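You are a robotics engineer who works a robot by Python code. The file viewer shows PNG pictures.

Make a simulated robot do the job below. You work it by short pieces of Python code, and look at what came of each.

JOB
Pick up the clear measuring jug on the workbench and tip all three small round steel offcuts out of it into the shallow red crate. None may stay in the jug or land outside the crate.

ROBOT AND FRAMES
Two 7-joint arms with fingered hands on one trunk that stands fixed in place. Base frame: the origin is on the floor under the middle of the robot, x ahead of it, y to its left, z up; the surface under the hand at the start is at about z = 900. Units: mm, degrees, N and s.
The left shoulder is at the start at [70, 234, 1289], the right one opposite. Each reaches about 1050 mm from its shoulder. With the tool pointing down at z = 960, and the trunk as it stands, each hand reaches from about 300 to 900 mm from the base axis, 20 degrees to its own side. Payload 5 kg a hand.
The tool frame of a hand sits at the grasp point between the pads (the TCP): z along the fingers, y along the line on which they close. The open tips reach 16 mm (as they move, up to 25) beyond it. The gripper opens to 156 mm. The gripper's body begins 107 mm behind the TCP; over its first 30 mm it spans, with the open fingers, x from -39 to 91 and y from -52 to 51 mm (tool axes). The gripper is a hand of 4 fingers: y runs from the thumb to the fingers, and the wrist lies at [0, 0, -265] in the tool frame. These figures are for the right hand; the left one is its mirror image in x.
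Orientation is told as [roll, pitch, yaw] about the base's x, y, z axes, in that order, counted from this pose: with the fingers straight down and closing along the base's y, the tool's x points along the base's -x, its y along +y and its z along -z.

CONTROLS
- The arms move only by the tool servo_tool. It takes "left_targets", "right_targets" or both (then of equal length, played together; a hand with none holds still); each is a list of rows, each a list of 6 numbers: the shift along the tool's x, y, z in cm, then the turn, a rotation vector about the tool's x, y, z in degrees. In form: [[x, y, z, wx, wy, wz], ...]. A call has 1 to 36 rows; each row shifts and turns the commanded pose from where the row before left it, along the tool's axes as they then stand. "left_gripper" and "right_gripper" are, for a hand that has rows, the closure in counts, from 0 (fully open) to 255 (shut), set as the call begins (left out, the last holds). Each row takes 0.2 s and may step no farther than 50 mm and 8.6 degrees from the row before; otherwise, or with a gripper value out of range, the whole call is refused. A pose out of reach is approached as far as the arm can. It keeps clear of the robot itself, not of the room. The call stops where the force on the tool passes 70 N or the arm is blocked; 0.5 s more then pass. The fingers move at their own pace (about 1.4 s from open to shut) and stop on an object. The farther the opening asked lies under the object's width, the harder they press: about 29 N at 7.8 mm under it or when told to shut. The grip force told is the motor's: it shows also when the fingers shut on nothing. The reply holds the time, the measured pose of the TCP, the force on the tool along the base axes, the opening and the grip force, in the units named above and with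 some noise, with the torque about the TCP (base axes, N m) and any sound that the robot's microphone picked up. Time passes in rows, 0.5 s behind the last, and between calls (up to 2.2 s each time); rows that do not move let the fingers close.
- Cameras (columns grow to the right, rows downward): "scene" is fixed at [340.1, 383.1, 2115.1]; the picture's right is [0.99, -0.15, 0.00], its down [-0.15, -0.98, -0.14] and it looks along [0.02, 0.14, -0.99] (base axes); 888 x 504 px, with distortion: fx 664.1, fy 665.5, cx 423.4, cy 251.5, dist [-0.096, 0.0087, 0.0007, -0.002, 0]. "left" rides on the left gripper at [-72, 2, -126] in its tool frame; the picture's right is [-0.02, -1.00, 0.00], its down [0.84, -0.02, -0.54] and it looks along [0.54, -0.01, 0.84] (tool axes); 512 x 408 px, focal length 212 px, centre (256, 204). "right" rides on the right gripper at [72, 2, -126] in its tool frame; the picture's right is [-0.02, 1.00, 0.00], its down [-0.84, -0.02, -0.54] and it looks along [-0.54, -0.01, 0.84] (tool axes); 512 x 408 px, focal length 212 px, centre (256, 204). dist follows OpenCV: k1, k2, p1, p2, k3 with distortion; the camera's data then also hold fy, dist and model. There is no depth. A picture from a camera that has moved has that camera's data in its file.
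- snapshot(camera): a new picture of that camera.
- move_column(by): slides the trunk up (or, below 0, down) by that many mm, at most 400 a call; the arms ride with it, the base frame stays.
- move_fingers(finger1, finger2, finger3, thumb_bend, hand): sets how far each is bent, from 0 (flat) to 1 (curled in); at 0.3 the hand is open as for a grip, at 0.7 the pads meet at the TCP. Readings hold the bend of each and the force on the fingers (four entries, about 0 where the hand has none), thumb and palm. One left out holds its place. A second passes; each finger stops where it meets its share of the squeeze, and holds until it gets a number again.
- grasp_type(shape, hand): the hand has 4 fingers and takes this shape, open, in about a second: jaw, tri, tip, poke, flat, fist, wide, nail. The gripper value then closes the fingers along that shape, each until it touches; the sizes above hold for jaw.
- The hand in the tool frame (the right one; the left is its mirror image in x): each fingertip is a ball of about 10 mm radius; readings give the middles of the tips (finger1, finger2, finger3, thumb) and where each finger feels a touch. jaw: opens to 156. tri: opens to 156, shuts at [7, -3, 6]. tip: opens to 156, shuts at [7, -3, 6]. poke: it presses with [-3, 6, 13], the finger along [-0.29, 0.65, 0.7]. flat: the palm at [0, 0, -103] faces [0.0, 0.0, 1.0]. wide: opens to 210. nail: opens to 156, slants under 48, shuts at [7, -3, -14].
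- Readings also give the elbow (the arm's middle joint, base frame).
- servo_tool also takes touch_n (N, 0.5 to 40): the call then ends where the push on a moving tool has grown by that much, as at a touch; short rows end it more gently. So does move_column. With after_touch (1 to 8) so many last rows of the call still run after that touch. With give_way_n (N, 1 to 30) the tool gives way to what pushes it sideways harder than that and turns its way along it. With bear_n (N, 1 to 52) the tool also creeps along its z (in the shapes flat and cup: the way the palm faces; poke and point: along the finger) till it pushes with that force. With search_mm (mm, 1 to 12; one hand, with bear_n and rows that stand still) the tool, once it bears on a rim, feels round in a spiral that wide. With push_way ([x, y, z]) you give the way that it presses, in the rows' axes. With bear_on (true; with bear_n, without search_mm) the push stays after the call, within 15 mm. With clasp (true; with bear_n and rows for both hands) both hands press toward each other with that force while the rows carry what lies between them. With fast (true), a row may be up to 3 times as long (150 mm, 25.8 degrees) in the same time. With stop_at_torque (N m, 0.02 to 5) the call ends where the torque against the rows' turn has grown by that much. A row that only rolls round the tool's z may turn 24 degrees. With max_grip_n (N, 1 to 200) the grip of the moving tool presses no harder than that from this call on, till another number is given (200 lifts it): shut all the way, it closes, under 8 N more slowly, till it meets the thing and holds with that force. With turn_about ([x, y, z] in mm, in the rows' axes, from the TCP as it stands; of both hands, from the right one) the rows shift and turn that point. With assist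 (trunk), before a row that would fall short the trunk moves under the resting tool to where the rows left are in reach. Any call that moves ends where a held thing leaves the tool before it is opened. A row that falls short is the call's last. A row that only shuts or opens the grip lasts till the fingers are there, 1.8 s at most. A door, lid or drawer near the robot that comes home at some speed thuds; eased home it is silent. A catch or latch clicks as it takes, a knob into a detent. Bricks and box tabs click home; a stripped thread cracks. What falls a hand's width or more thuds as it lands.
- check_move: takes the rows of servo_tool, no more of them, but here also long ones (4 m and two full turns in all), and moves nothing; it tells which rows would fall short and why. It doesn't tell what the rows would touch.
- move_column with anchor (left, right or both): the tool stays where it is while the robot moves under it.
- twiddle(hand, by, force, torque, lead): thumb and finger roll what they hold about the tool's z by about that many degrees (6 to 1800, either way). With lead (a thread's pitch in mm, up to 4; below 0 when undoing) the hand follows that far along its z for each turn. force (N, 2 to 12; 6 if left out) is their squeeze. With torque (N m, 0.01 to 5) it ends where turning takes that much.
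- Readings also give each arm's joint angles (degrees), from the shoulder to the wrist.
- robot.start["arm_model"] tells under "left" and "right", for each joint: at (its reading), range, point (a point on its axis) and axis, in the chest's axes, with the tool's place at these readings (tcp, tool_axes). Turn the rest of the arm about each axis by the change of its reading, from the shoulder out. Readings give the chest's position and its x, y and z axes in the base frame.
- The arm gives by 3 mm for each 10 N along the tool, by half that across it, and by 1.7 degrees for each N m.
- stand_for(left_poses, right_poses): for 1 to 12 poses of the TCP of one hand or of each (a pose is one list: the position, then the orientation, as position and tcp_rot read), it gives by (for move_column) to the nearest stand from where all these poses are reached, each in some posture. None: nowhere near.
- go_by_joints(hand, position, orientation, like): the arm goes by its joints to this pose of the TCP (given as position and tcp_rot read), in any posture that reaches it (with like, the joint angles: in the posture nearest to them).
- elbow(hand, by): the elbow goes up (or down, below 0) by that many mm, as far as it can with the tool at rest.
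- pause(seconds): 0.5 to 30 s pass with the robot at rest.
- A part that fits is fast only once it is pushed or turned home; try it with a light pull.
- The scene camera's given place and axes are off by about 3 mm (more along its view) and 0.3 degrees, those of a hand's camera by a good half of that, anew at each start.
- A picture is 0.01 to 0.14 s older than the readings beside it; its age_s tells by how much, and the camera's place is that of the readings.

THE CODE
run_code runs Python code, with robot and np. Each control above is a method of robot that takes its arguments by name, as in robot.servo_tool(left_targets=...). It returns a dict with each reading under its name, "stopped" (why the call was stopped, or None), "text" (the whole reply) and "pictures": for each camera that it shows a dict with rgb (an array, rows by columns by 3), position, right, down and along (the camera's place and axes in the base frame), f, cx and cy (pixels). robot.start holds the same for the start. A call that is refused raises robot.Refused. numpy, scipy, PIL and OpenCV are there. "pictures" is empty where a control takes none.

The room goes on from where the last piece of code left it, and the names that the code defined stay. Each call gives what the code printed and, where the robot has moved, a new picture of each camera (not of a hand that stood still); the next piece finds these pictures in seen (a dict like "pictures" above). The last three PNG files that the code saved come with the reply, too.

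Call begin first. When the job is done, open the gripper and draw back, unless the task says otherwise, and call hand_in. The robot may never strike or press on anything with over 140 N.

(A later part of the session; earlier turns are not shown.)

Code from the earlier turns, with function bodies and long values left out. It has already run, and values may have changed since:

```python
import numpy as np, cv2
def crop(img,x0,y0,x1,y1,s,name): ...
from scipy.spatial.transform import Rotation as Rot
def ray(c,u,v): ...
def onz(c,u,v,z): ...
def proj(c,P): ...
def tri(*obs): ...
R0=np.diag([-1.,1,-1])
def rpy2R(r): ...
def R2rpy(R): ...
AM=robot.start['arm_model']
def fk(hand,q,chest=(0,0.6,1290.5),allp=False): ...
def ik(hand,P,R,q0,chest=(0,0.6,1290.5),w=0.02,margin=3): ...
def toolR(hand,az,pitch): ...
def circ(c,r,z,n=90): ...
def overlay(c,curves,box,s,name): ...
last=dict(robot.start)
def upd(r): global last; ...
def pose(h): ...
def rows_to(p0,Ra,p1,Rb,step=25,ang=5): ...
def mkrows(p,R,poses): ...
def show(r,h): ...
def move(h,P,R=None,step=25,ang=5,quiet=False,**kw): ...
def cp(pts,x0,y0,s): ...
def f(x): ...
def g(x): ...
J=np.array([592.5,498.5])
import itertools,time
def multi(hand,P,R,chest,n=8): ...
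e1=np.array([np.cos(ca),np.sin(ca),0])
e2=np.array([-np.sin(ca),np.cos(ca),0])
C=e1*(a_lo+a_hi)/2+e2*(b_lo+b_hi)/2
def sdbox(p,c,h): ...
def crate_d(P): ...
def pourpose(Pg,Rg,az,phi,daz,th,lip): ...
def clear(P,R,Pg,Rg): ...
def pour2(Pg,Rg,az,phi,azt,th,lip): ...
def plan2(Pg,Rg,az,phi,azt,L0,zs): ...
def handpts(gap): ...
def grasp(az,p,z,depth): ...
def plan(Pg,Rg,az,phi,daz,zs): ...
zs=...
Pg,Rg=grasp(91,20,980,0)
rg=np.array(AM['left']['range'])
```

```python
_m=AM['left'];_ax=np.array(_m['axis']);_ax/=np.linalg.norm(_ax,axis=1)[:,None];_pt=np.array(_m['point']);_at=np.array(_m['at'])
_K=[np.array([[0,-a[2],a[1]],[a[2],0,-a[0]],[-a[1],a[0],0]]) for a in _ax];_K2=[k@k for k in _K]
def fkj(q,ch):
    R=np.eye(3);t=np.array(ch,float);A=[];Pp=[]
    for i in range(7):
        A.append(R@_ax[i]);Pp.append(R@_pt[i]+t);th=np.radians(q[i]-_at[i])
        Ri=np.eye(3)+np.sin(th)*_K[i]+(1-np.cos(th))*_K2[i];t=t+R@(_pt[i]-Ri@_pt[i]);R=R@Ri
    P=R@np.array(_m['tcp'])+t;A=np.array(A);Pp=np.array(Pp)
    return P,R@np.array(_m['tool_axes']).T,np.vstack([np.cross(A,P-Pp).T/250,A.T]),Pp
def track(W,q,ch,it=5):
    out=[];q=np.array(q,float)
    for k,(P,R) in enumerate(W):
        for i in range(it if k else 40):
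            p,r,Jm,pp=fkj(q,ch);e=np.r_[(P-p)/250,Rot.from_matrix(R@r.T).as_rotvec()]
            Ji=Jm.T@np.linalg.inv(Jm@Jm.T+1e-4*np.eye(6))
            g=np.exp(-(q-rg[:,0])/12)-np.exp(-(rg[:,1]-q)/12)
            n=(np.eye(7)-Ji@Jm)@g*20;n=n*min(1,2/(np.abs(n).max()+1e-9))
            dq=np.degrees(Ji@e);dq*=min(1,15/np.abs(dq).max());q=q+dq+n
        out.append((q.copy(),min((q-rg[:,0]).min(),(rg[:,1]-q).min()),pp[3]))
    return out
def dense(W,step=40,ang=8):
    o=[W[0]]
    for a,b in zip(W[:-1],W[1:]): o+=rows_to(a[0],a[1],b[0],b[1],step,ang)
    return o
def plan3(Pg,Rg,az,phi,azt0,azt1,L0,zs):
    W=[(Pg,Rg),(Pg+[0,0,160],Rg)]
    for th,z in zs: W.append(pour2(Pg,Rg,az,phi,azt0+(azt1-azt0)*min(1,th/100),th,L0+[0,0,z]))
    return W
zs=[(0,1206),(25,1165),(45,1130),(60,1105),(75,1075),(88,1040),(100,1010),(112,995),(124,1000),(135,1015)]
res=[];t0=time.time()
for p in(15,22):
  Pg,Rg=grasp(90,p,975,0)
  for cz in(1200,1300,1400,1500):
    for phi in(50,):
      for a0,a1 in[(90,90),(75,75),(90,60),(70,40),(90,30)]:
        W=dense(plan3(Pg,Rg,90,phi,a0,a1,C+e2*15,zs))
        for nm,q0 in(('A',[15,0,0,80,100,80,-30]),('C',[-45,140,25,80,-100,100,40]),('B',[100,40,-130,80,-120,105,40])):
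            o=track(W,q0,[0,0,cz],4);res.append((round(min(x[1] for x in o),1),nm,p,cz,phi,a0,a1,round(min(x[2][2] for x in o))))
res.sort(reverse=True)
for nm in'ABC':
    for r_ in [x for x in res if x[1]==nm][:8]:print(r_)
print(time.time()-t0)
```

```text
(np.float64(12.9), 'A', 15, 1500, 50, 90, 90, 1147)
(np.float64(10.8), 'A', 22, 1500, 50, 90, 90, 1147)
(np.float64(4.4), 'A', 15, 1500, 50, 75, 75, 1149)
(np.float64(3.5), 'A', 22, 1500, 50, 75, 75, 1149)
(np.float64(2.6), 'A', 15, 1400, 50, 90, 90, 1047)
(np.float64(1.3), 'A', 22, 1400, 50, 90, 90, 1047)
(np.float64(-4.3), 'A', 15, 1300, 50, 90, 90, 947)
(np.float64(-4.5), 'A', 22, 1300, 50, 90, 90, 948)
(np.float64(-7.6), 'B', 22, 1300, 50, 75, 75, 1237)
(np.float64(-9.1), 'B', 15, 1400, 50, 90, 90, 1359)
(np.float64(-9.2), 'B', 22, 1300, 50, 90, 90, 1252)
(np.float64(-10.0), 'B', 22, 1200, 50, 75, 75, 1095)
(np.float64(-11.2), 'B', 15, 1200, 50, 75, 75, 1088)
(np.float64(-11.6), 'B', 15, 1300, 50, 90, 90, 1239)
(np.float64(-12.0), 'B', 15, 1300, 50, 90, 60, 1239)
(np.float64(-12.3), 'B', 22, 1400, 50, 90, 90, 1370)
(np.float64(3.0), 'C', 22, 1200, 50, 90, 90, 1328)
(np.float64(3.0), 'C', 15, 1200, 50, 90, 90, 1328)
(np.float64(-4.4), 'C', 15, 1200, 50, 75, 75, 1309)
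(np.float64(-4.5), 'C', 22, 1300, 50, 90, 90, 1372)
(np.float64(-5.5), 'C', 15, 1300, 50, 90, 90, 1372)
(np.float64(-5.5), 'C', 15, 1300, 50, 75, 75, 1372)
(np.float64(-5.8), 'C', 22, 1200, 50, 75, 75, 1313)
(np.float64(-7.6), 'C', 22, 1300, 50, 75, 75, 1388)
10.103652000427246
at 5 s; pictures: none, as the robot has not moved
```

```python
res=[]
for p in(15,22):
  Pg,Rg=grasp(90,p,975,0)
  for cz in(1450,1500,1540):
    for phi in(40,55):
      for a0,a1 in[(90,90),(100,100),(110,110),(100,80),(110,90)]:
        W=dense(plan3(Pg,Rg,90,phi,a0,a1,C+e2*15,zs))
        o=track(W,[15,0,0,80,100,80,-30],[0,0,cz],4);res.append((float(round(min(x[1] for x in o),1)),p,cz,phi,a0,a1,round(min(x[2][2] for x in o)),round(min(clear(P,R,Pg,Rg) for P,R in W[4:]))))
res.sort(reverse=True)
for r_ in res[:20]:print(r_)
Pg,Rg=grasp(90,18,975,0)
W=dense(plan3(Pg,Rg,90,50,100,100,C+e2*15,zs))
for (P,R),o in zip(W,track(W,[15,0,0,80,100,80,-30],[0,0,1500],4)): print(o[0],o[2],P,round(clear(P,R,Pg,Rg)))
```

```text
(21.6, 15, 1540, 55, 100, 100, 1187, 22)
(21.2, 15, 1540, 55, 110, 110, 1187, 21)
(21.2, 15, 1540, 55, 110, 90, 1187, 22)
(20.9, 22, 1540, 55, 100, 100, 1187, 21)
(20.7, 15, 1500, 55, 110, 110, 1147, 21)
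(20.6, 22, 1540, 55, 110, 110, 1187, 17)
(20.6, 22, 1540, 55, 110, 90, 1187, 21)
(20.1, 15, 1500, 55, 100, 100, 1147, 22)
(19.7, 22, 1500, 55, 110, 110, 1147, 17)
(19.6, 15, 1450, 55, 110, 110, 1097, 21)
(19.2, 22, 1500, 55, 110, 90, 1147, 21)
(18.7, 22, 1450, 55, 110, 110, 1097, 17)
(18.4, 15, 1540, 55, 90, 90, 1189, 23)
(17.6, 22, 1500, 55, 100, 100, 1147, 21)
(17.4, 15, 1540, 40, 110, 110, 1187, 21)
(17.2, 22, 1540, 40, 110, 110, 1187, 21)
(16.9, 15, 1500, 40, 110, 110, 1147, 21)
(16.7, 22, 1500, 40, 110, 110, 1147, 21)
(16.5, 15, 1540, 40, 100, 100, 1187, 23)
(16.4, 15, 1500, 55, 110, 90, 1147, 22)
[ 11.5   3.9   0.3  77.3 111.7  88.5   0.8] [ 171.7  257.1 1163.1] [592.5 498.5 975. ] -8
[ 10.1   4.1   0.5  84.4 112.   90.5  -4.6] [ 163.3  259.  1160.8] [ 592.5  498.5 1015. ] 15
[  9.3   3.9   1.   90.5 111.7  92.1  -9.8] [ 159.2  258.8 1159.7] [ 592.5  498.5 1055. ] 27
[  9.3   3.4   1.7  95.9 111.   93.4 -15. ] [ 158.8  256.5 1159.4] [ 592.5  498.5 1095. ] 39
[  9.8   2.6   2.4 100.6 109.9  94.4 -20.2] [ 162.1  252.5 1160. ] [ 592.5  498.5 1135. ] 55
[  5.8   2.5   4.8 105.3 109.9  93.9 -21.1] [ 137.8  252.6 1154.4] [ 561.1  515.5 1135. ] 38
[  1.9   2.4   7.3 109.6 110.4  93.3 -21.8] [ 114.   253.1 1150.6] [ 529.6  532.6 1135. ] 38
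[ -1.9   2.4   9.8 113.5 111.2  92.8 -22.3] [  90.6  254.1 1148.4] [ 498.2  549.6 1135. ] 38
[ -5.6   2.4  12.5 117.1 112.4  92.2 -22.5] [  67.5  255.4 1147.9] [ 466.7  566.7 1135. ] 38
[ -9.2   2.5  15.3 120.3 114.   91.6 -22.6] [  44.8  257.1 1148.9] [ 435.3  583.7 1135. ] 38
[-12.8   2.5  18.4 123.1 115.9  90.9 -22.4] [  22.5  259.1 1151.4] [ 403.8  600.7 1135. ] 48
[-16.3   2.6  21.6 125.6 118.2  90.2 -22.1] [   0.7  261.  1155.2] [ 372.4  617.8 1135. ] 52
[-13.9   1.7  23.2 125.4 120.8  90.8 -19.1] [  15.   255.8 1152.2] [ 379.2  617.9 1132.5] 50
[-11.7   0.8  24.9 125.2 123.6  91.4 -16. ] [  28.3  251.5 1150.1] [ 386.   618.  1130.1] 49
[ -9.6   0.1  26.8 125.  126.6  91.8 -12.8] [  40.5  247.8 1148.7] [ 392.8  618.2 1127.6] 45
[ -7.7  -0.6  28.7 124.9 129.8  92.   -9.5] [  51.7  244.3 1147.9] [ 399.7  618.3 1125.2] 40
[ -5.9  -1.   30.3 124.2 131.1  92.2  -5.6] [  62.4  243.2 1147.4] [ 402.9  622.9 1124.1] 37
[ -4.1  -1.4  32.  123.4 132.6  92.3  -1.6] [  72.8  241.7 1147.3] [ 406.2  627.5 1123. ] 34
[ -2.4  -1.8  33.8 122.8 134.   92.3   2.3] [  82.8  240.  1147.5] [ 409.5  632.1 1121.9] 30
[ -0.7  -2.2  35.7 122.2 135.6  92.1   6.1] [  92.5  238.2 1148. ] [ 412.8  636.7 1120.8] 26
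[  0.5  -2.6  37.3 121.6 136.1  91.5  11.3] [  99.6  236.8 1148.5] [ 412.5  643.7 1120.4] 24
[  1.7  -2.8  38.8 121.  136.7  91.   16.6] [ 106.4  235.9 1149.1] [ 412.2  650.8 1120.1] 22
[  2.8  -3.   40.4 120.4 137.4  90.4  21.8] [ 112.9  235.4 1149.9] [ 412.   657.8 1119.7] 21
[  2.8  -3.3  41.4 120.2 137.5  89.2  28.2] [ 112.3  233.6 1149.8] [ 408.1  664.1 1117.4] 22
[  2.6  -3.3  42.2 120.  137.7  88.2  34.8] [ 111.1  233.4 1149.6] [ 404.2  670.3 1115. ] 24
[  2.4  -3.3  43.  119.6 138.   87.2  41.4] [ 109.8  233.8 1149.5] [ 400.2  676.6 1112.6] 27
[  0.9  -3.4  42.9 119.6 138.   85.8  48.1] [ 100.6  233.1 1148.6] [ 394.9  679.4 1106.9] 26
[ -0.7  -3.2  42.6 119.5 137.9  84.6  55. ] [  91.2  233.8 1147.9] [ 389.7  682.2 1101.2] 25
[ -2.2  -2.9  42.2 119.2 137.7  83.6  62. ] [  82.   235.4 1147.4] [ 384.4  684.9 1095.5] 25
[ -5.1  -2.9  41.  119.4 136.5  81.6  71.7] [  65.3  233.7 1147.2] [ 376.4  684.9 1087.5] 25
[ -7.9  -2.5  39.4 119.1 134.9  80.4  81.9] [  49.1  235.2 1147.8] [ 368.4  684.8 1079.4] 25
[-11.1  -1.9  37.1 119.6 132.7  79.7  91.6] [  30.2  238.  1149.5] [ 360.8  681.4 1077.4] 30
[-13.9  -1.   34.7 119.8 130.   79.6 101.3] [  13.9  242.3 1151.8] [ 353.2  678.1 1075.4] 34
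[-16.7  -0.   32.1 120.8 127.   80.2 109.9] [  -2.9  247.2 1155.1] [ 346.3  672.5 1081.6] 42
[-19.    0.9  29.6 121.4 123.4  81.1 118.3] [ -16.3  252.1 1158.4] [ 339.4  666.8 1087.8] 39
[-21.2   1.8  27.1 122.4 119.9  82.2 125.2] [ -28.8  256.9 1162.1] [ 333.6  660.4 1097. ] 34
[-22.9   2.4  24.9 123.  116.1  83.4 131.7] [ -38.4  260.2 1165.3] [ 327.8  654.  1106.2] 29
at 5 s; pictures: none, as the robot has not moved
```

```python
r=move('left',[560,480,1260],R0)
r=move('right',[560,-220,1250],R0)
r=upd(robot.move_column(by=230));show(r,'left');show(r,'right')
ch=np.array(last['chest position'])
Rp=toolR('left',90,15);Pp=np.array([560,420,1250.])
o=track([(Pp,Rp)],[15,0,0,80,100,80,-30],ch);print(o)
qa=np.array(last['left_joint angles']);qb=o[0][0]
for t in np.linspace(0,1,11):
    p,R,pp=fk('left',qa*(1-t)+qb*t,ch,True);print(p,pp[5],pp[3])
```

```text
stopped None t 6.3
  position [559.5, 479.4, 1259.9]
  tcp_rot [0.0, 0.0, 0.0]
  contact_force [-1.1, -1.1, 0.0]
  moment [0.01, 0.01, 0.03]
  finger_gap 155.8
  grip_force 0.1
  finger forces [0.0, 0.0, 0.0, 0.0, 0.0, 0.0]
  joint angles [-9.1, 127.4, 7.0, 82.9, -52.9, 90.9, -91.5]
  elbow [137.0, 507.8, 1496.6]
  chest [0.5, -0.3, 1289.0]
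  > left joints allow a turn about the tool's z of: [80.0, -270.0]
stopped None t 9.7
  position [560.0, -224.2, 1250.2]
  tcp_rot [0.0, -0.1, 0.1]
  contact_force [0.8, -0.1, 0.0]
  moment [0.01, -0.01, 0.0]
  finger_gap 155.8
  grip_force 0.0
  finger forces [0.0, 0.1, 0.1, 0.0, 0.0, 0.0]
  joint angles [122.3, 55.7, -101.6, 93.7, -70.9, 104.0, 128.5]
  elbow [264.7, -506.0, 1401.0]
  chest [0.2, 0.0, 1287.6]
  > right joints allow a turn about the tool's z of: [40.0, -300.0]
stopped None t 13.1
  position [560.3, 478.9, 1489.7]
  tcp_rot [0.0, 0.3, 0.0]
  contact_force [-0.2, 0.4, 0.4]
  moment [0.02, -0.01, -0.01]
  finger_gap 155.8
  grip_force 0.0
  finger forces [0.0, 0.1, 0.0, 0.1, 0.0, 0.0]
  joint angles [-9.3, 127.8, 7.0, 82.6, -52.6, 91.0, -91.7]
  elbow [136.6, 513.0, 1724.5]
  chest [1.3, 1.7, 1517.8]
stopped None t 13.1
  position [559.1, -223.3, 1478.9]
  tcp_rot [0.0, -0.1, 0.1]
  contact_force [-0.3, -0.9, 0.1]
  moment [0.05, 0.0, -0.03]
  finger_gap 155.8
  grip_force 0.1
  finger forces [0.1, 0.0, 0.1, 0.1, 0.0, 0.0]
  joint angles [122.8, 55.7, -102.4, 93.8, -70.7, 103.7, 128.5]
  elbow [260.9, -507.7, 1632.4]
  chest [1.3, 1.7, 1517.8]
[(array([  7.8,  -5.8,  -4.6, 114.2,  95.6,  99.7, -31.1]), np.float64(15.277083327073854), array([ 150.8,  196.9, 1176.3]))]
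[ 560.7  480.4 1489.2] [ 561.9  480.  1753.8] [ 138.5  510.1 1728.4]
[ 539.   410.2 1468.5] [ 546.7  534.1 1702.2] [ 123.1  553.5 1660.8]
[ 519.7  355.6 1491.4] [ 534.6  574.7 1639. ] [ 110.8  579.3 1584.4]
[ 500.9  335.7 1538.9] [ 526.8  597.7 1565.6] [ 102.9  586.2 1503.7]
[ 482.8  356.8 1585.7] [ 524.4  598.4 1486.2] [  99.8  573.7 1423.2]
[ 467.9  410.8 1607.4] [ 527.6  573.5 1407.5] [ 101.7  542.7 1347.8]
[ 460.7  477.8 1588.3] [ 535.7  521.9 1338.4] [ 107.8  494.7 1281.8]
[ 465.7  531.9 1525.8] [ 546.4  446.7 1288.6] [ 117.4  432.4 1229.1]
[ 485.6  548.6 1431.9] [ 556.6  354.8 1266.2] [ 128.8  359.3 1192.7]
[ 519.   512.  1330.3] [ 562.4  256.6 1276.2] [ 140.6  279.3 1174.8]
[ 560.  420. 1250.] [ 560.   164.4 1318.5] [ 150.8  196.9 1176.3]
at 13 s; pictures: scene, right, left
```

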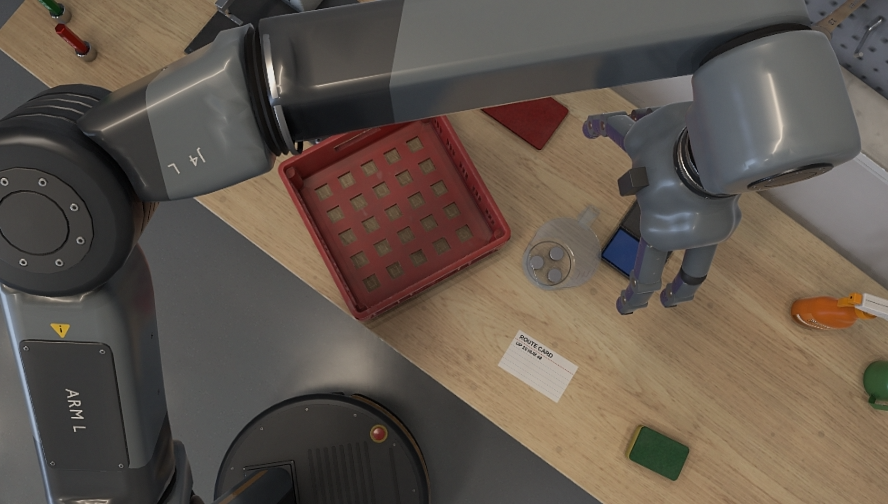

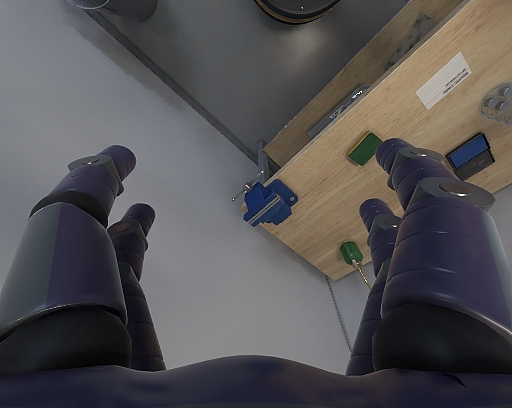

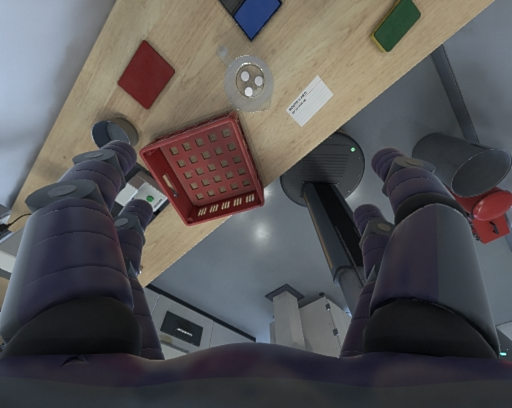

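```python
r=upd(robot.go_by_joints(hand='left',position=[570,420,1230],orientation=[float(x) for x in R2rpy(Rp)],like=[9,0,0,112,102,100,-30]));show(r,'left')
print(pose('left')[1].round(2),R2rpy(Rp))
```

```text
stopped None t 20.5
  position [571.0, 419.9, 1229.9]
  tcp_rot [0.1, -75.0, 89.8]
  contact_force [0.2, 1.0, 0.9]
  moment [-0.01, 0.02, -0.02]
  finger_gap 155.8
  grip_force 0.1
  finger forces [0.0, 0.1, 0.1, 0.1, 0.1, 0.0]
  joint angles [112.2, 26.5, -146.4, 91.6, -110.7, 108.0, 56.8]
  elbow [378.5, 372.5, 1612.4]
  chest [0.9, 1.3, 1517.6]
[[-0.  -1.   0. ]
 [-0.3  0.   1. ]
 [-1.   0.  -0.3]] [ -0. -75.  90.]
at 20 s; pictures: scene, left
```

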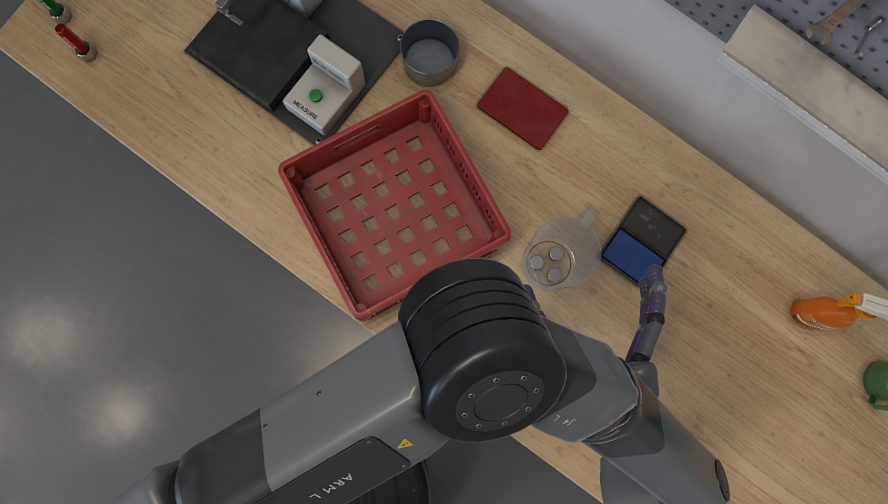

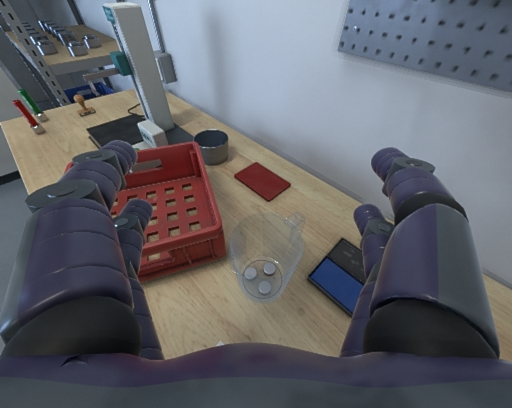

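```python
Pg,Rg=grasp(90,15,978,0)
W=plan3(Pg,Rg,90,55,100,100,C+e2*15,zs)
p0,Ra=pose('left')
path=[(Pg+[0,-130,35],Rg)]+W
r=robot.check_move(left_targets=mkrows(p0,Ra,path));print(r['text'])
print(robot.stand_for(left_poses=[[float(x) for x in np.r_[P,R2rpy(R)]] for P,R in W])['text'])
ch=np.array(last['chest position'])
qa=np.array(last['left_joint angles'])
for P,R in[(p0,Ra)]:
  for q0 in ([15,0,0,80,100,80,-30],[15,15,-10,80,110,100,-30]):
    qb=ik('left',P,R,np.array(q0,float),ch)[0];print(qb)
    for t in np.linspace(0,1,11):
        p,R_,pp=fk('left',qa*(1-t)+qb*t,ch,True);print('  ',p,pp[5],pp[3])
```

```text
left hand would fall short: row 12, 13 (row 12: joint 7 at its end (1 is at the shoulder); short by 19.0 mm and 11.0 degrees; another posture of the arm reaches the last pose; with assist the robot looks for a place from which the rows are in reach)
left fingertips at the last pose, as now bent (base frame): [[384.0, 653.0, 1035.0], [409.0, 665.0, 1069.0], [265.0, 661.0, 1171.0], [241.0, 650.0, 1136.0]]
by: -100.0
[  8.2  -9.4  -2.2 110.7  93.7  95.9 -28.5]
   [ 571.   420.9 1229.5] [ 570.3  165.5 1298.6] [ 379.6  375.2 1614.4]
   [ 469.9  248.8 1151.5] [ 522.8   38.3 1302.8] [ 401.2  349.  1564.5]
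   [ 344.2   84.4 1161.1] [ 476.   -59.5 1339.9] [ 412.1  323.6 1511.1]
   [ 236.4  -39.6 1259.6] [ 446.7 -120.7 1398.3] [ 412.1  299.3 1456.3]
   [ 187.5  -98.1 1415.7] [ 444.3 -144.1 1459.8] [ 401.5  276.6 1402.2]
   [ 217.9  -81.8 1574. ] [ 468.1 -134.1 1505.5] [ 380.8  255.8 1350.6]
   [ 316.4   -1.  1675.7] [ 508.6  -98.2 1522. ] [ 350.7  237.  1302.9]
   [ 444.1  119.  1681.8] [ 551.6  -44.8 1504. ] [ 312.   219.9 1260.6]
   [ 551.3  245.8 1587.6] [ 583.2   19.4 1454.5] [ 265.4  204.4 1225. ]
   [ 598.6  351.5 1421.4] [ 592.    89.9 1382.2] [ 212.   190.  1197.4]
   [ 571.   419.9 1229.9] [ 570.6  164.3 1298.4] [ 152.9  176.2 1179.5]
[ 10.9   8.3 -11.7 110.2 107.9 110.7 -25.7]
   [ 571.   420.9 1229.5] [ 570.3  165.5 1298.6] [ 379.6  375.2 1614.4]
   [ 460.9  265.1 1156.9] [ 529.1   54.3 1301.6] [ 397.3  359.6 1564.9]
   [ 342.2  115.1 1172.8] [ 495.2  -29.2 1333.4] [ 405.9  344.9 1513.1]
   [ 253.8    2.6 1270. ] [ 479.9  -79.8 1380.1] [ 405.2  331.5 1460.6]
   [ 226.7  -49.  1412.5] [ 486.5  -97.7 1424.8] [ 395.5  319.5 1408.8]
   [ 269.8  -32.2 1547.9] [ 510.6  -87.7 1453.2] [ 377.   309.1 1359.1]
   [ 365.5   43.  1626.8] [ 542.5  -57.2 1457.5] [ 350.1  300.4 1312.4]
   [ 476.6  152.5 1621.1] [ 571.3  -13.  1437.5] [ 315.2  293.2 1270.1]
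   [ 562.7  266.8 1532.5] [ 588.5   39.8 1398.9] [ 272.8  287.4 1233.3]
   [ 596.3  360.6 1388.9] [ 589.    99.  1349.9] [ 223.6  282.8 1203.3]
   [ 571.   419.9 1229.9] [ 570.6  164.3 1298.4] [ 168.4  278.9 1181.5]
at 20 s; pictures: scene
```

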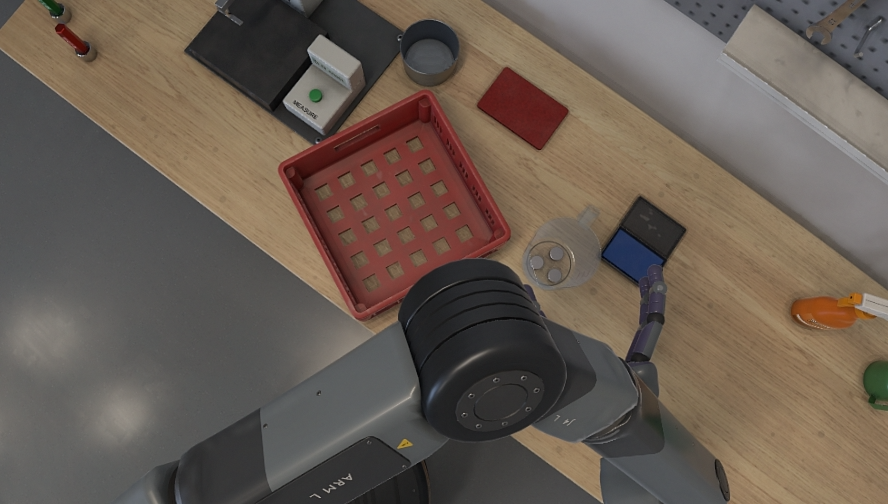

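```python
Q=[qa,np.array([100,40,-125,92,-90,55,30.]),np.array([70,58,-85,95,-30,25,0.]),np.array([35,40,-40,100,40,30,-10.]),np.array([15,15,-10,100,90,60,-20.]),np.array([10,2,-2,108,104,98,-26.])]
for a,b in zip(Q[:-1],Q[1:]):
    pa=fk('left',a,ch)[0];pb=fk('left',b,ch)[0];print('seg')
    for t in np.linspace(0,1,5):
        p,R_,pp=fk('left',a*(1-t)+b*t,ch,True);print('  ',p,pp[5],pp[3],round(np.linalg.norm(p-pa*(1-t)-pb*t)))
```

```text
seg
   [ 571.   420.9 1229.5] [ 570.3  165.5 1298.6] [ 379.6  375.2 1614.4] 0
   [ 575.7  369.6 1154.4] [ 568.9  152.  1304.8] [ 376.5  391.8 1597.1] 43
   [ 582.6  299.1 1101. ] [ 570.1  143.6 1314.8] [ 371.5  408.2 1580.3] 59
   [ 596.4  218.9 1076. ] [ 573.5  140.8 1327.8] [ 364.6  424.2 1564.2] 45
   [ 620.7  140.4 1081.8] [ 578.8  143.8 1343. ] [ 356.   440.  1549.1] 0
seg
   [ 620.7  140.4 1081.8] [ 578.8  143.8 1343. ] [ 356.   440.  1549.1] 0
   [ 608.5   47.1 1120. ] [ 583.9  145.5 1364.4] [ 342.4  459.8 1515.9] 84
   [ 628.8   -5.3 1190.1] [ 594.8  168.  1387.1] [ 323.3  479.1 1487.2] 109
   [ 674.8   -7.3 1270.6] [ 607.1  208.8 1407.4] [ 299.7  497.7 1464.2] 79
   [ 732.6   39.9 1343.4] [ 616.4  263.7 1423.6] [ 272.6  515.3 1447.4] 0
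seg
   [ 732.6   39.9 1343.4] [ 616.4  263.7 1423.6] [ 272.6  515.3 1447.4] 0
   [ 727.7    2.  1418.7] [ 625.9  245.9 1431. ] [ 280.5  498.4 1413.2] 65
   [ 733.9    4.7 1488.6] [ 633.8  241.9 1427.3] [ 280.2  480.8 1376.2] 88
   [ 752.1   47.1 1538.9] [ 638.7  249.1 1411.1] [ 271.2  462.7 1338. ] 67
   [ 777.6  122.4 1557.2] [ 638.3  264.7 1382.9] [ 253.4  444.4 1300.6] 0
seg
   [ 777.6  122.4 1557.2] [ 638.3  264.7 1382.9] [ 253.4  444.4 1300.6] 0
   [ 780.6  189.2 1572.7] [ 639.6  258.2 1359.8] [ 245.6  415.3 1270.2] 62
   [ 784.   276.  1550.1] [ 636.4  254.6 1331.6] [ 232.1  384.7 1242.1] 83
   [ 779.3  366.8 1484.5] [ 628.1  253.2 1299.4] [ 213.4  352.9 1217.4] 62
   [ 757.2  444.3 1380.2] [ 614.3  254.1 1264.5] [ 190.2  320.1 1196.9] 0
seg
   [ 757.2  444.3 1380.2] [ 614.3  254.1 1264.5] [ 190.2  320.1 1196.9] 0
   [ 718.4  466.9 1350.1] [ 607.1  240.7 1269.7] [ 184.3  301.8 1190.4] 19
   [ 676.6  479.9 1311.8] [ 599.5  229.5 1275.4] [ 177.9  283.2 1185. ] 25
   [ 632.7  481.3 1268.6] [ 591.4  220.2 1281.4] [ 171.1  264.6 1180.7] 19
   [ 587.3  470.  1224.7] [ 582.9  213.  1287.6] [ 164.   245.8 1177.6] 0
at 20 s; pictures: none, as the robot has not moved
```

```python
Q[1]=np.array([112,45,-125,95,-90,55,30.])
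for q in Q[1:]:
    P,R=fk('left',q,np.array(last['chest position']))
    try: r=upd(robot.go_by_joints(hand='left',position=[float(x) for x in P],orientation=[float(x) for x in R2rpy(R)],like=[float(x) for x in q]))
    except robot.Refused as e: print('refused',e);break
    print(q,r['left_joint angles'],r['left_position'],r['left_elbow'],r['stopped'])
    if np.abs(np.array(r['left_joint angles'])-q).max()>45: print('other posture');break
```

```text
[ 112.   45. -125.   95.  -90.   55.   30.] [109.3, 46.0, -121.7, 94.8, -92.0, 56.9, 29.9] [682.0, 162.7, 1200.6] [325.3, 466.2, 1589.7] None
[ 70.  58. -85.  95. -30.  25.   0.] [70.9, 57.9, -85.9, 94.9, -29.7, 25.2, 0.0] [731.9, 37.5, 1345.3] [271.2, 511.8, 1453.5] None
[ 35.  40. -40. 100.  40.  30. -10.] [107.1, 47.3, -130.3, 83.4, -88.0, -68.4, 171.0] [778.3, 121.6, 1559.7] [323.9, 472.1, 1572.4] None
other posture
at 31 s; pictures: scene, left
```

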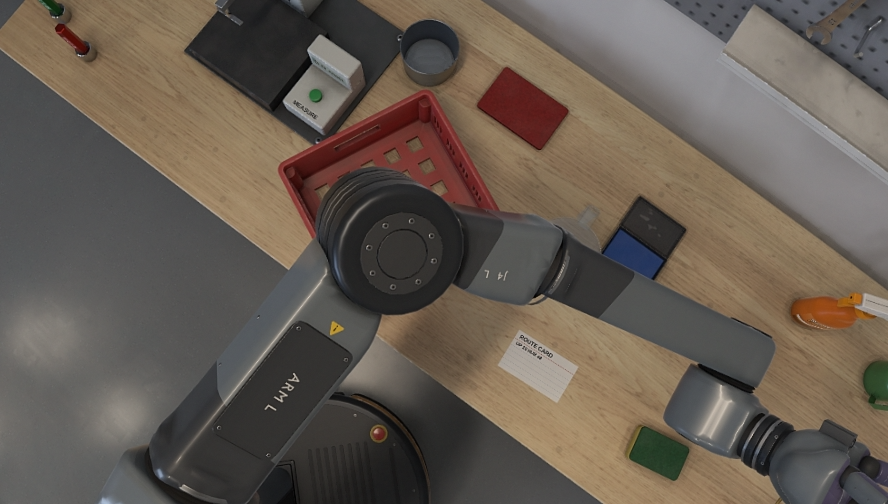

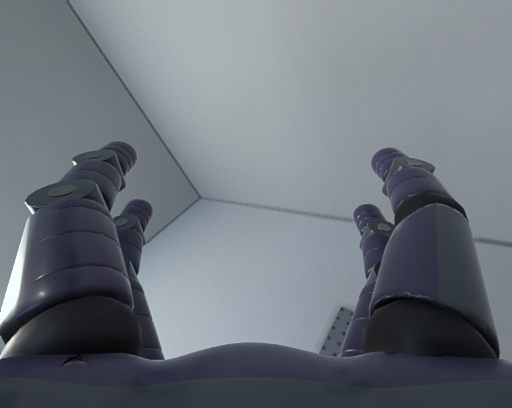

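```python
res=[]
for p in(15,22):
  Pg,Rg=grasp(88,p,975,0)
  for cz in(1250,1350,1450,1520):
    for phi in(55,):
      for a0,a1 in[(100,100),(90,90),(80,80),(75,60),(90,60)]:
        W=dense(plan3(Pg,Rg,88,phi,a0,a1,C+e2*15,zs))
        o=track(W,[100,35,-135,80,55,-105,-125],[0,0,cz],4);m=[x[1] for x in o]
        res.append((float(round(min(m),1)),int(np.argmin(m)),float(round(m[0],1)),p,cz,phi,a0,a1,round(min(x[2][2] for x in o)),round(min(clear(P,R,Pg,Rg) for P,R in W[4:]))))
res.sort(reverse=True)
for r_ in res[:20]:print(r_)
_,_,_,p,cz,phi,a0,a1,_,_=res[0]
Pg,Rg=grasp(88,p,975,0)
W=dense(plan3(Pg,Rg,88,phi,a0,a1,C+e2*15,zs))
for (P,R),o in zip(W,track(W,[100,35,-135,80,55,-105,-125],[0,0,cz],4)): print(o[0],o[2],P,round(clear(P,R,Pg,Rg)))
```

```text
(3.7, 4, 14.8, 22, 1520, 55, 80, 80, 1363, 23)
(3.7, 4, 14.8, 22, 1520, 55, 75, 60, 1363, 12)
(3.2, 8, 14.8, 22, 1520, 55, 90, 60, 1363, 12)
(1.3, 6, 10.3, 22, 1450, 55, 75, 60, 1346, 12)
(0.8, 7, 10.3, 22, 1450, 55, 80, 80, 1346, 23)
(0.3, 4, 11.3, 15, 1520, 55, 75, 60, 1345, 24)
(0.0, 7, 11.3, 15, 1520, 55, 80, 80, 1345, 25)
(-0.3, 35, 14.8, 22, 1520, 55, 90, 90, 1363, 22)
(-0.8, 8, 10.3, 22, 1450, 55, 90, 60, 1346, 12)
(-1.2, 8, 11.3, 15, 1520, 55, 90, 90, 1345, 23)
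(-1.2, 8, 11.3, 15, 1520, 55, 90, 60, 1345, 24)
(-1.9, 35, 10.3, 22, 1450, 55, 90, 90, 1346, 22)
(-2.6, 10, 11.3, 15, 1520, 55, 100, 100, 1345, 22)
(-2.6, 7, 6.8, 15, 1450, 55, 75, 60, 1333, 24)
(-3.3, 7, 6.8, 15, 1450, 55, 80, 80, 1333, 25)
(-4.4, 7, 5.4, 22, 1350, 55, 80, 80, 1315, 23)
(-4.6, 35, 14.8, 22, 1520, 55, 100, 100, 1363, 21)
(-5.0, 8, 6.8, 15, 1450, 55, 90, 90, 1333, 23)
(-5.0, 8, 6.8, 15, 1450, 55, 90, 60, 1333, 24)
(-5.7, 15, 5.4, 22, 1350, 55, 75, 60, 1315, 12)
[  60.2   38.9 -115.8   74.4   32.8 -100.2 -118.1] [ 316.3  431.1 1363.1] [592.5 498.5 975. ] -8
[  63.8   43.  -115.4   81.6   32.6 -103.7 -119.3] [ 311.8  451.7 1385. ] [ 592.5  498.5 1015. ] 13
[  68.    46.5 -115.9   87.9   33.3 -106.7 -120.4] [ 307.6  468.4 1407.4] [ 592.5  498.5 1055. ] 27
[  72.9   49.5 -117.3   93.5   34.6 -109.2 -121.5] [ 303.7  482.  1430.9] [ 592.5  498.5 1095. ] 39
[  78.7   51.9 -119.5   98.5   36.5 -111.3 -122.6] [ 300.   492.8 1455.4] [ 592.5  498.5 1135. ] 55
[  80.5   57.2 -123.   105.1   34.2 -111.  -121. ] [ 276.8  514.1 1466.7] [ 559.7  513.8 1135. ] 38
[  80.3   63.  -124.6  110.8   29.9 -110.9 -120.7] [ 248.   534.  1471.6] [ 527.   529.1 1135. ] 38
[  78.1   69.2 -124.3  115.7   24.4 -110.6 -121.3] [ 213.9  551.9 1472.4] [ 494.2  544.5 1135. ] 38
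[  74.2   75.5 -122.7  119.9   18.4 -109.9 -122.4] [ 176.4  566.4 1473.1] [ 461.5  559.8 1135. ] 38
[  69.2   81.6 -120.5  123.7   12.5 -108.3 -123.3] [ 138.4  576.8 1477.4] [ 428.7  575.1 1135. ] 38
[  63.7   87.6 -118.4  126.9    7.1 -105.9 -123.5] [ 102.1  583.1 1487.2] [ 395.9  590.4 1135. ] 47
[  58.2   93.3 -116.8  129.5    2.  -102.7 -122.9] [  69.2  585.7 1502.9] [ 363.2  605.8 1135. ] 52
[  56.7   93.9 -113.   130.     5.1 -100.5 -118.2] [  67.9  585.9 1505.9] [ 370.2  604.7 1132.5] 51
[  55.9   94.6 -110.1  130.3    8.   -97.9 -113.5] [  65.6  586.  1509.2] [ 377.3  603.7 1130.1] 50
[  55.4   95.4 -107.6  130.6   10.7  -95.1 -108.8] [  62.5  586.  1512.9] [ 384.3  602.7 1127.6] 51
[  55.2   96.3 -105.6  130.8   13.   -92.  -104.1] [  58.8  586.  1516.9] [ 391.3  601.7 1125.2] 46
[  54.8   96.6 -104.1  130.3   14.8  -90.5  -99.2] [  57.7  586.  1518.7] [ 395.7  605.8 1124.1] 42
[  54.6   97.  -102.7  129.7   16.4  -88.8  -94.3] [  56.4  585.9 1520.7] [ 400.   609.9 1123. ] 38
[  54.4   97.4 -101.5  129.2   17.9  -87.1  -89.3] [  54.8  585.8 1522.7] [ 404.4  614.  1121.9] 34
[  54.3   97.9 -100.5  128.6   19.3  -85.2  -84.4] [  52.9  585.7 1524.8] [ 408.7  618.1 1120.8] 30
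[ 53.9  98.2 -99.9 128.   19.6 -84.2 -78.4] [  51.5  585.6 1526.4] [ 409.9  624.7 1120.4] 28
[ 53.6  98.6 -99.4 127.3  19.9 -83.2 -72.3] [  50.1  585.5 1527.9] [ 411.1  631.3 1120.1] 26
[ 53.3  98.9 -98.9 126.6  20.2 -82.1 -66.3] [  48.8  585.4 1529.3] [ 412.2  638.  1119.7] 24
[ 52.5  98.9 -99.1 126.   18.9 -81.8 -59.2] [  48.6  585.4 1529.8] [ 409.9  644.  1117.4] 23
[ 51.6  98.9 -99.2 125.3  17.7 -81.5 -52.2] [  48.8  585.4 1529.9] [ 407.5  650.1 1115. ] 24
[ 50.9  98.8 -99.3 124.5  16.7 -81.4 -45.2] [  49.5  585.5 1529.7] [ 405.2  656.2 1112.6] 27
[  49.2   97.8 -100.3  123.3   13.5  -82.1  -35.2] [  53.8  585.8 1526.1] [ 398.9  661.  1104.1] 25
[  47.6   96.5 -101.2  121.9   10.9  -83.3  -25.4] [  59.4  586.  1520.9] [ 392.6  665.8 1095.5] 25
[  45.5   95.  -102.   120.6    7.8  -85.2  -16.3] [  65.9  586.1 1514.3] [ 385.3  667.1 1087.5] 25
[  43.5   93.1 -102.6  119.     5.3  -87.6   -7.6] [  73.4  585.9 1505.9] [ 377.9  668.5 1079.4] 25
[  41.4   91.6 -102.9  118.1    2.6  -90.8    0.3] [  78.9  585.4 1498.8] [ 369.9  667.2 1077.4] 31
[  39.3   89.8 -103.   116.9    0.6  -94.2    7.9] [  84.9  584.6 1490.1] [ 361.9  665.9 1075.4] 36
[  37.3   88.9 -102.9  116.7   -1.7  -98.2   14.4] [  87.6  584.  1484.9] [ 353.6  662.7 1081.6] 40
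[  35.4   87.7 -102.6  116.3   -3.4 -102.3   20.7] [  90.7  583.1 1478.6] [ 345.3  659.5 1087.8] 36
[  33.5   87.  -102.2  116.3   -5.3 -106.2   25.9] [  91.9  582.5 1474.4] [ 337.7  655.4 1097. ] 31
[  31.6   86.2 -101.6  116.    -6.8 -110.2   30.9] [  93.4  581.7 1469.6] [ 330.1  651.4 1106.2] 27
at 31 s; pictures: none, as the robot has not moved
```

```python
ch=np.array(last['chest position'])
Rp=toolR('left',75,25);Pp=np.array([600,380,1230.])
qb=track([(Pp,Rp)],[100,35,-135,80,55,-105,-125],ch)[0][0];print(qb)
qa=np.array(last['left_joint angles'])
qm=(qa+qb)/2
for t in np.linspace(0,1,9):
    p,R_,pp=fk('left',qa*(1-t)+qb*t,ch,True);print('  ',p,pp[5],pp[3])
r=upd(robot.go_by_joints(hand='left',position=[float(x) for x in Pp],orientation=[float(x) for x in R2rpy(Rp)],like=[float(x) for x in qb]));show(r,'left')
```

```text
[ 104.9   43.9 -135.7  117.2   50.5 -111.  -118.8]
   [ 778.2  121.8 1560.1] [ 639.3  264.7 1386. ] [ 322.   474.7 1573.3]
   [ 789.1  154.1 1581.2] [ 624.2  234.4 1390.5] [ 323.9  473.  1572.3]
   [ 803.5  197.3 1576.5] [ 611.3  210.1 1395.1] [ 325.7  471.3 1571.2]
   [ 813.6  244.4 1545.4] [ 600.6  191.3 1397.7] [ 327.6  469.6 1570.1]
   [ 811.5  288.9 1491.6] [ 591.3  177.2 1396.5] [ 329.4  467.8 1569. ]
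   [ 790.8  326.2 1422.7] [ 582.2  166.7 1390.3] [ 331.2  466.1 1567.9]
   [ 747.9  354.  1348.9] [ 571.5  158.9 1378.7] [ 332.9  464.3 1566.8]
   [ 682.9  371.5 1281.4] [ 557.3  153.  1362.2] [ 334.7  462.6 1565.6]
   [ 600.  380. 1230.] [ 538.   148.4 1341.9] [ 336.4  460.8 1564.5]
stopped None t 38.7
  position [600.1, 380.0, 1228.9]
  tcp_rot [0.0, -65.0, 74.9]
  contact_force [0.2, 0.8, -0.9]
  moment [0.0, 0.0, -0.01]
  finger_gap 155.8
  grip_force 0.0
  finger forces [0.0, 0.0, 0.0, 0.1, 0.1, 0.1]
  joint angles [106.1, 43.4, -136.7, 117.4, 51.3, -110.5, -118.6]
  elbow [335.2, 458.5, 1569.3]
  chest [0.4, 0.1, 1515.1]
at 39 s; pictures: scene, left
```

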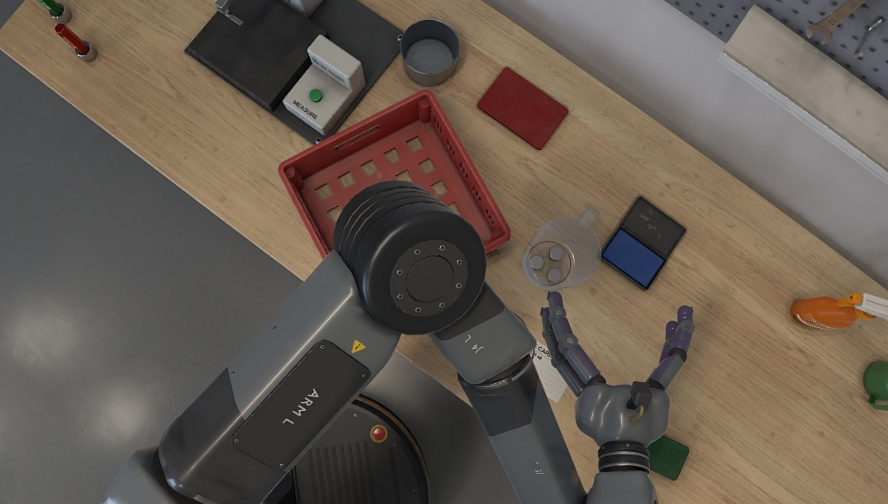

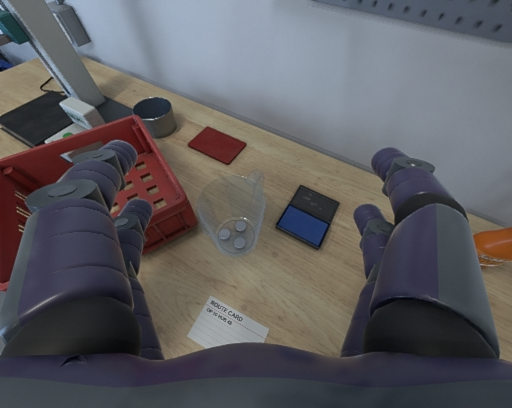

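```python
AZ=89;PIT=18
Pg,Rg=grasp(AZ,PIT,975,0)
def fullplan(Pg,Rg,phi=55,azt=82,L0=None):
    if L0 is None:L0=C+e2*15
    W=plan3(Pg,Rg,AZ,phi,azt,azt,L0,zs)
    W[1]=(Pg+[0,0,160],Rot.from_euler('z',-8,degrees=True).as_matrix()@Rg)
    return W
W=fullplan(Pg,Rg)
p0,Ra=pose('left')
path=[(Pg+[0,-120,30],Rg)]+W
print(robot.check_move(left_targets=mkrows(p0,Ra,path))['text'])
for g in(80,35):
    r=upd(robot.servo_tool(left_targets=[[0]*6]*4,left_gripper=g));print(g,r['left_finger_gap'],r['left_fingertips'],r['left_bend'])
    s_=robot.snapshot(camera='scene')['pictures']['scene'];crop(s_['rgb'],520,270,720,500,4,'g%d.png'%g)
```

```text
every row is in reach
left fingertips at the last pose, as now bent (base frame): [[387.0, 637.0, 1038.0], [413.0, 639.0, 1073.0], [274.0, 676.0, 1175.0], [248.0, 674.0, 1140.0]]
80 104.4 [[-21.5, 62.7, 4.8], [21.7, 63.4, 6.2], [22.1, -63.0, 6.0], [-21.8, -62.6, 5.9]] [0.43, 0.43, 0.43, 0.44]
35 131.9 [[-22.0, 75.9, 6.0], [21.9, 76.0, 5.7], [21.7, -76.3, 6.4], [-21.0, -76.8, 6.4]] [0.36, 0.36, 0.36, 0.37]
at 42 s; pictures: scene, left, g80.png, g35.png
```

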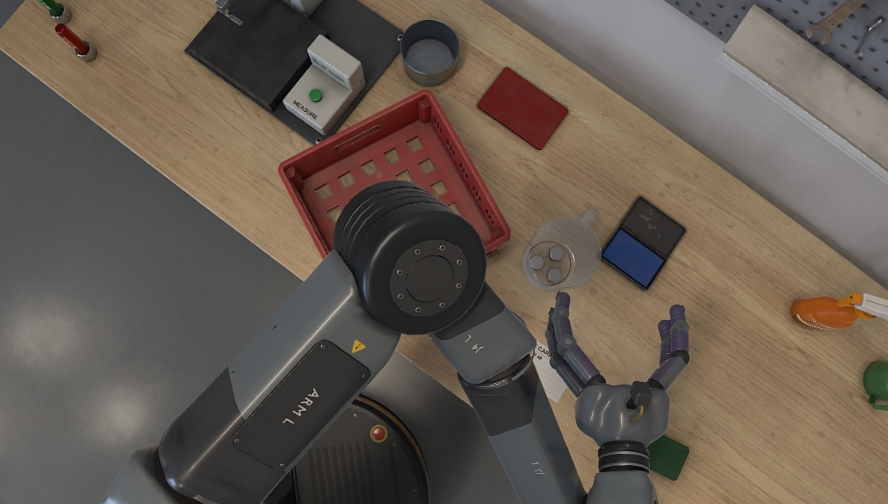

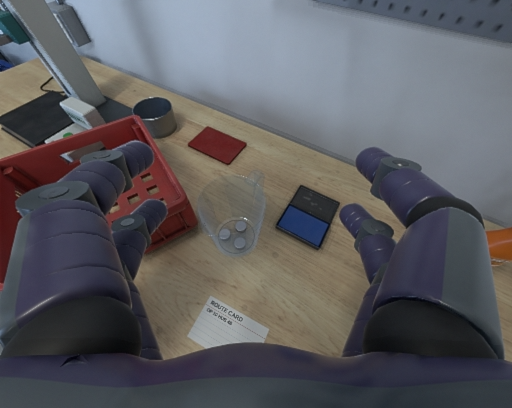

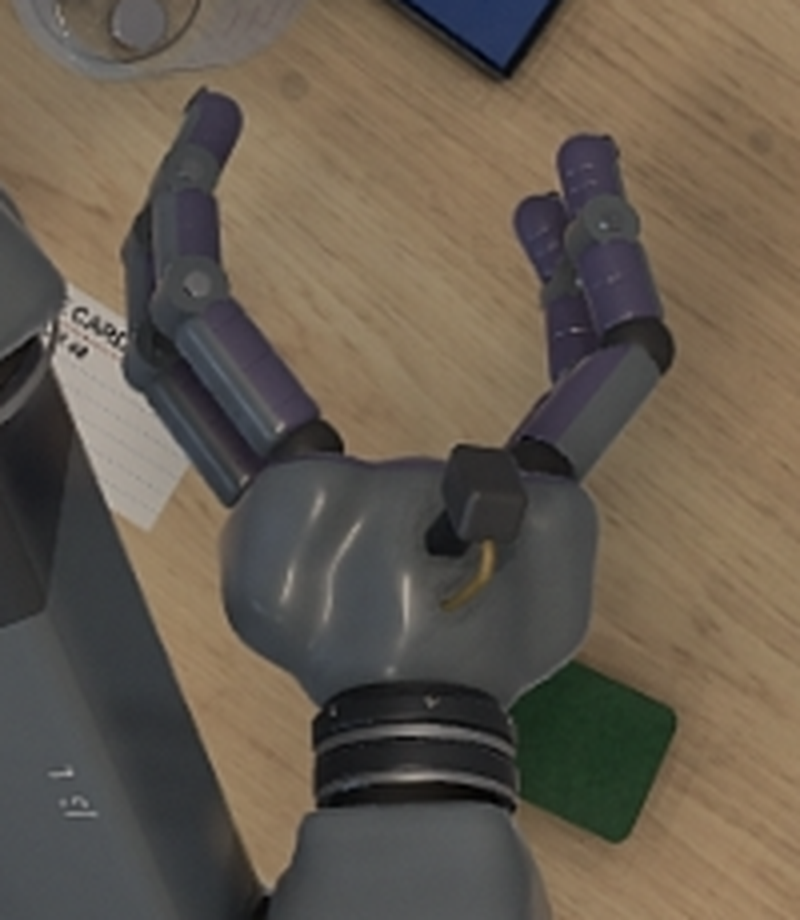

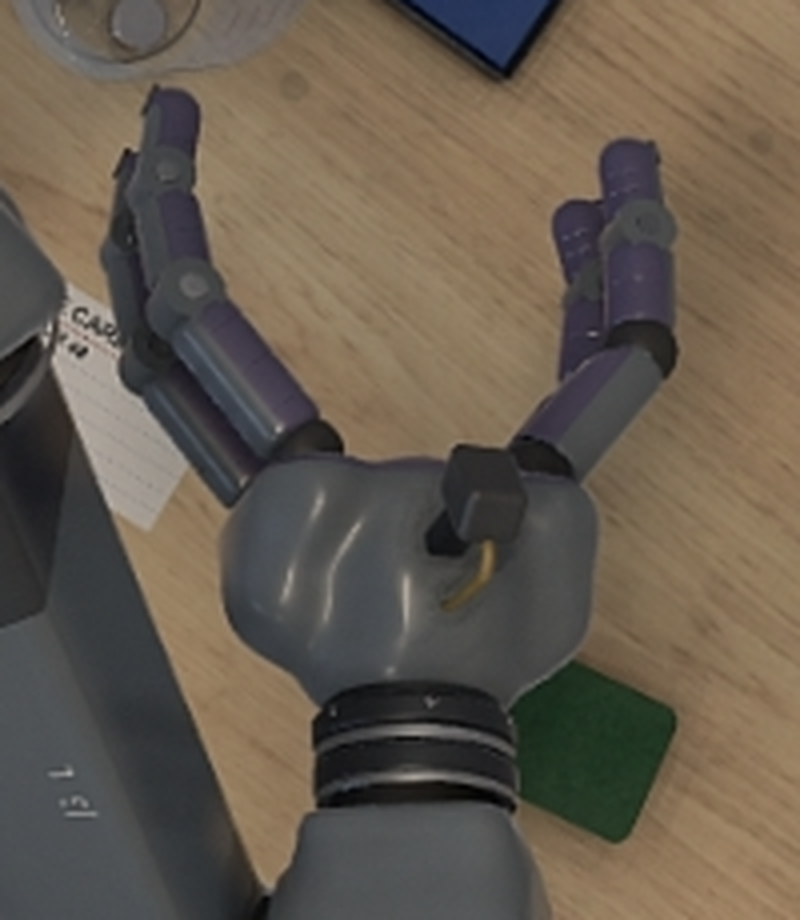

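```python
def handpts(gap):
    pts=[]
    for x in(-22,22):
        for s in(-1,1):
            K=np.array([[x,s*36,-108],[x,s*73,-52],[x,s*(gap/2+10),6]]);rr=[14,14,11]
            for i in range(2):
                for t in np.linspace(0,1,6): pts.append(np.r_[K[i]*(1-t)+K[i+1]*t,rr[i]*(1-t)+rr[i+1]*t])
    for x in(-30,0,30):
        for y in(-46,0,46):
            for z in(-115,-135,-155): pts.append([x,y,z,14])
    for x in(-55,-80): pts.append([x,0,-126,25])
    for z in range(-170,-290,-20): pts.append([0,0,z,58])
    return np.array(pts)
AZ=90;PIT=16
Pg,Rg=grasp(AZ,PIT,970,4)
W=fullplan(Pg,Rg);print([round(clear(P,R,Pg,Rg)) for P,R in W])
p0,Ra=pose('left')
Ppre=Pg+[0,-110,10]
print(robot.check_move(left_targets=mkrows(p0,Ra,[(Ppre,Rg)]+W))['text'])
r=move('left',Ppre+[0,-10,70],Rg,left_gripper=30,quiet=True)
r=move('left',Ppre,Rg,step=15)
c=robot.snapshot(camera='left')['pictures']['left']
cv=[circ(J,46,900),circ(J,58.3,1046)]
overlay(c,cv,(130,40,390,360),3,'a.png')
```

```text
[-8, 54, 52, 47, 32, 26, 27, 25, 25, 35, 48, 42]
every row is in reach
left fingertips at the last pose, as now bent (base frame): [[380.0, 643.0, 1048.0], [407.0, 647.0, 1082.0], [288.0, 681.0, 1171.0], [260.0, 678.0, 1136.0]]
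stopped None t 46.0
  position [592.2, 391.9, 979.8]
  tcp_rot [-0.4, -74.2, 90.5]
  contact_force [0.6, 0.2, 0.3]
  moment [0.01, 0.02, -0.03]
  finger_gap 135.7
  grip_force 0.1
  finger forces [0.0, 0.0, 0.0, 0.1, 0.0, 0.1]
  joint angles [69.9, 18.6, -136.3, 69.0, 57.4, -104.7, -106.7]
  elbow [380.9, 326.4, 1379.0]
  chest [0.4, -0.8, 1519.9]
  > left joints allow a turn about the tool's z of: [60.0, -310.0]
at 46 s; pictures: scene, left, a.png
```

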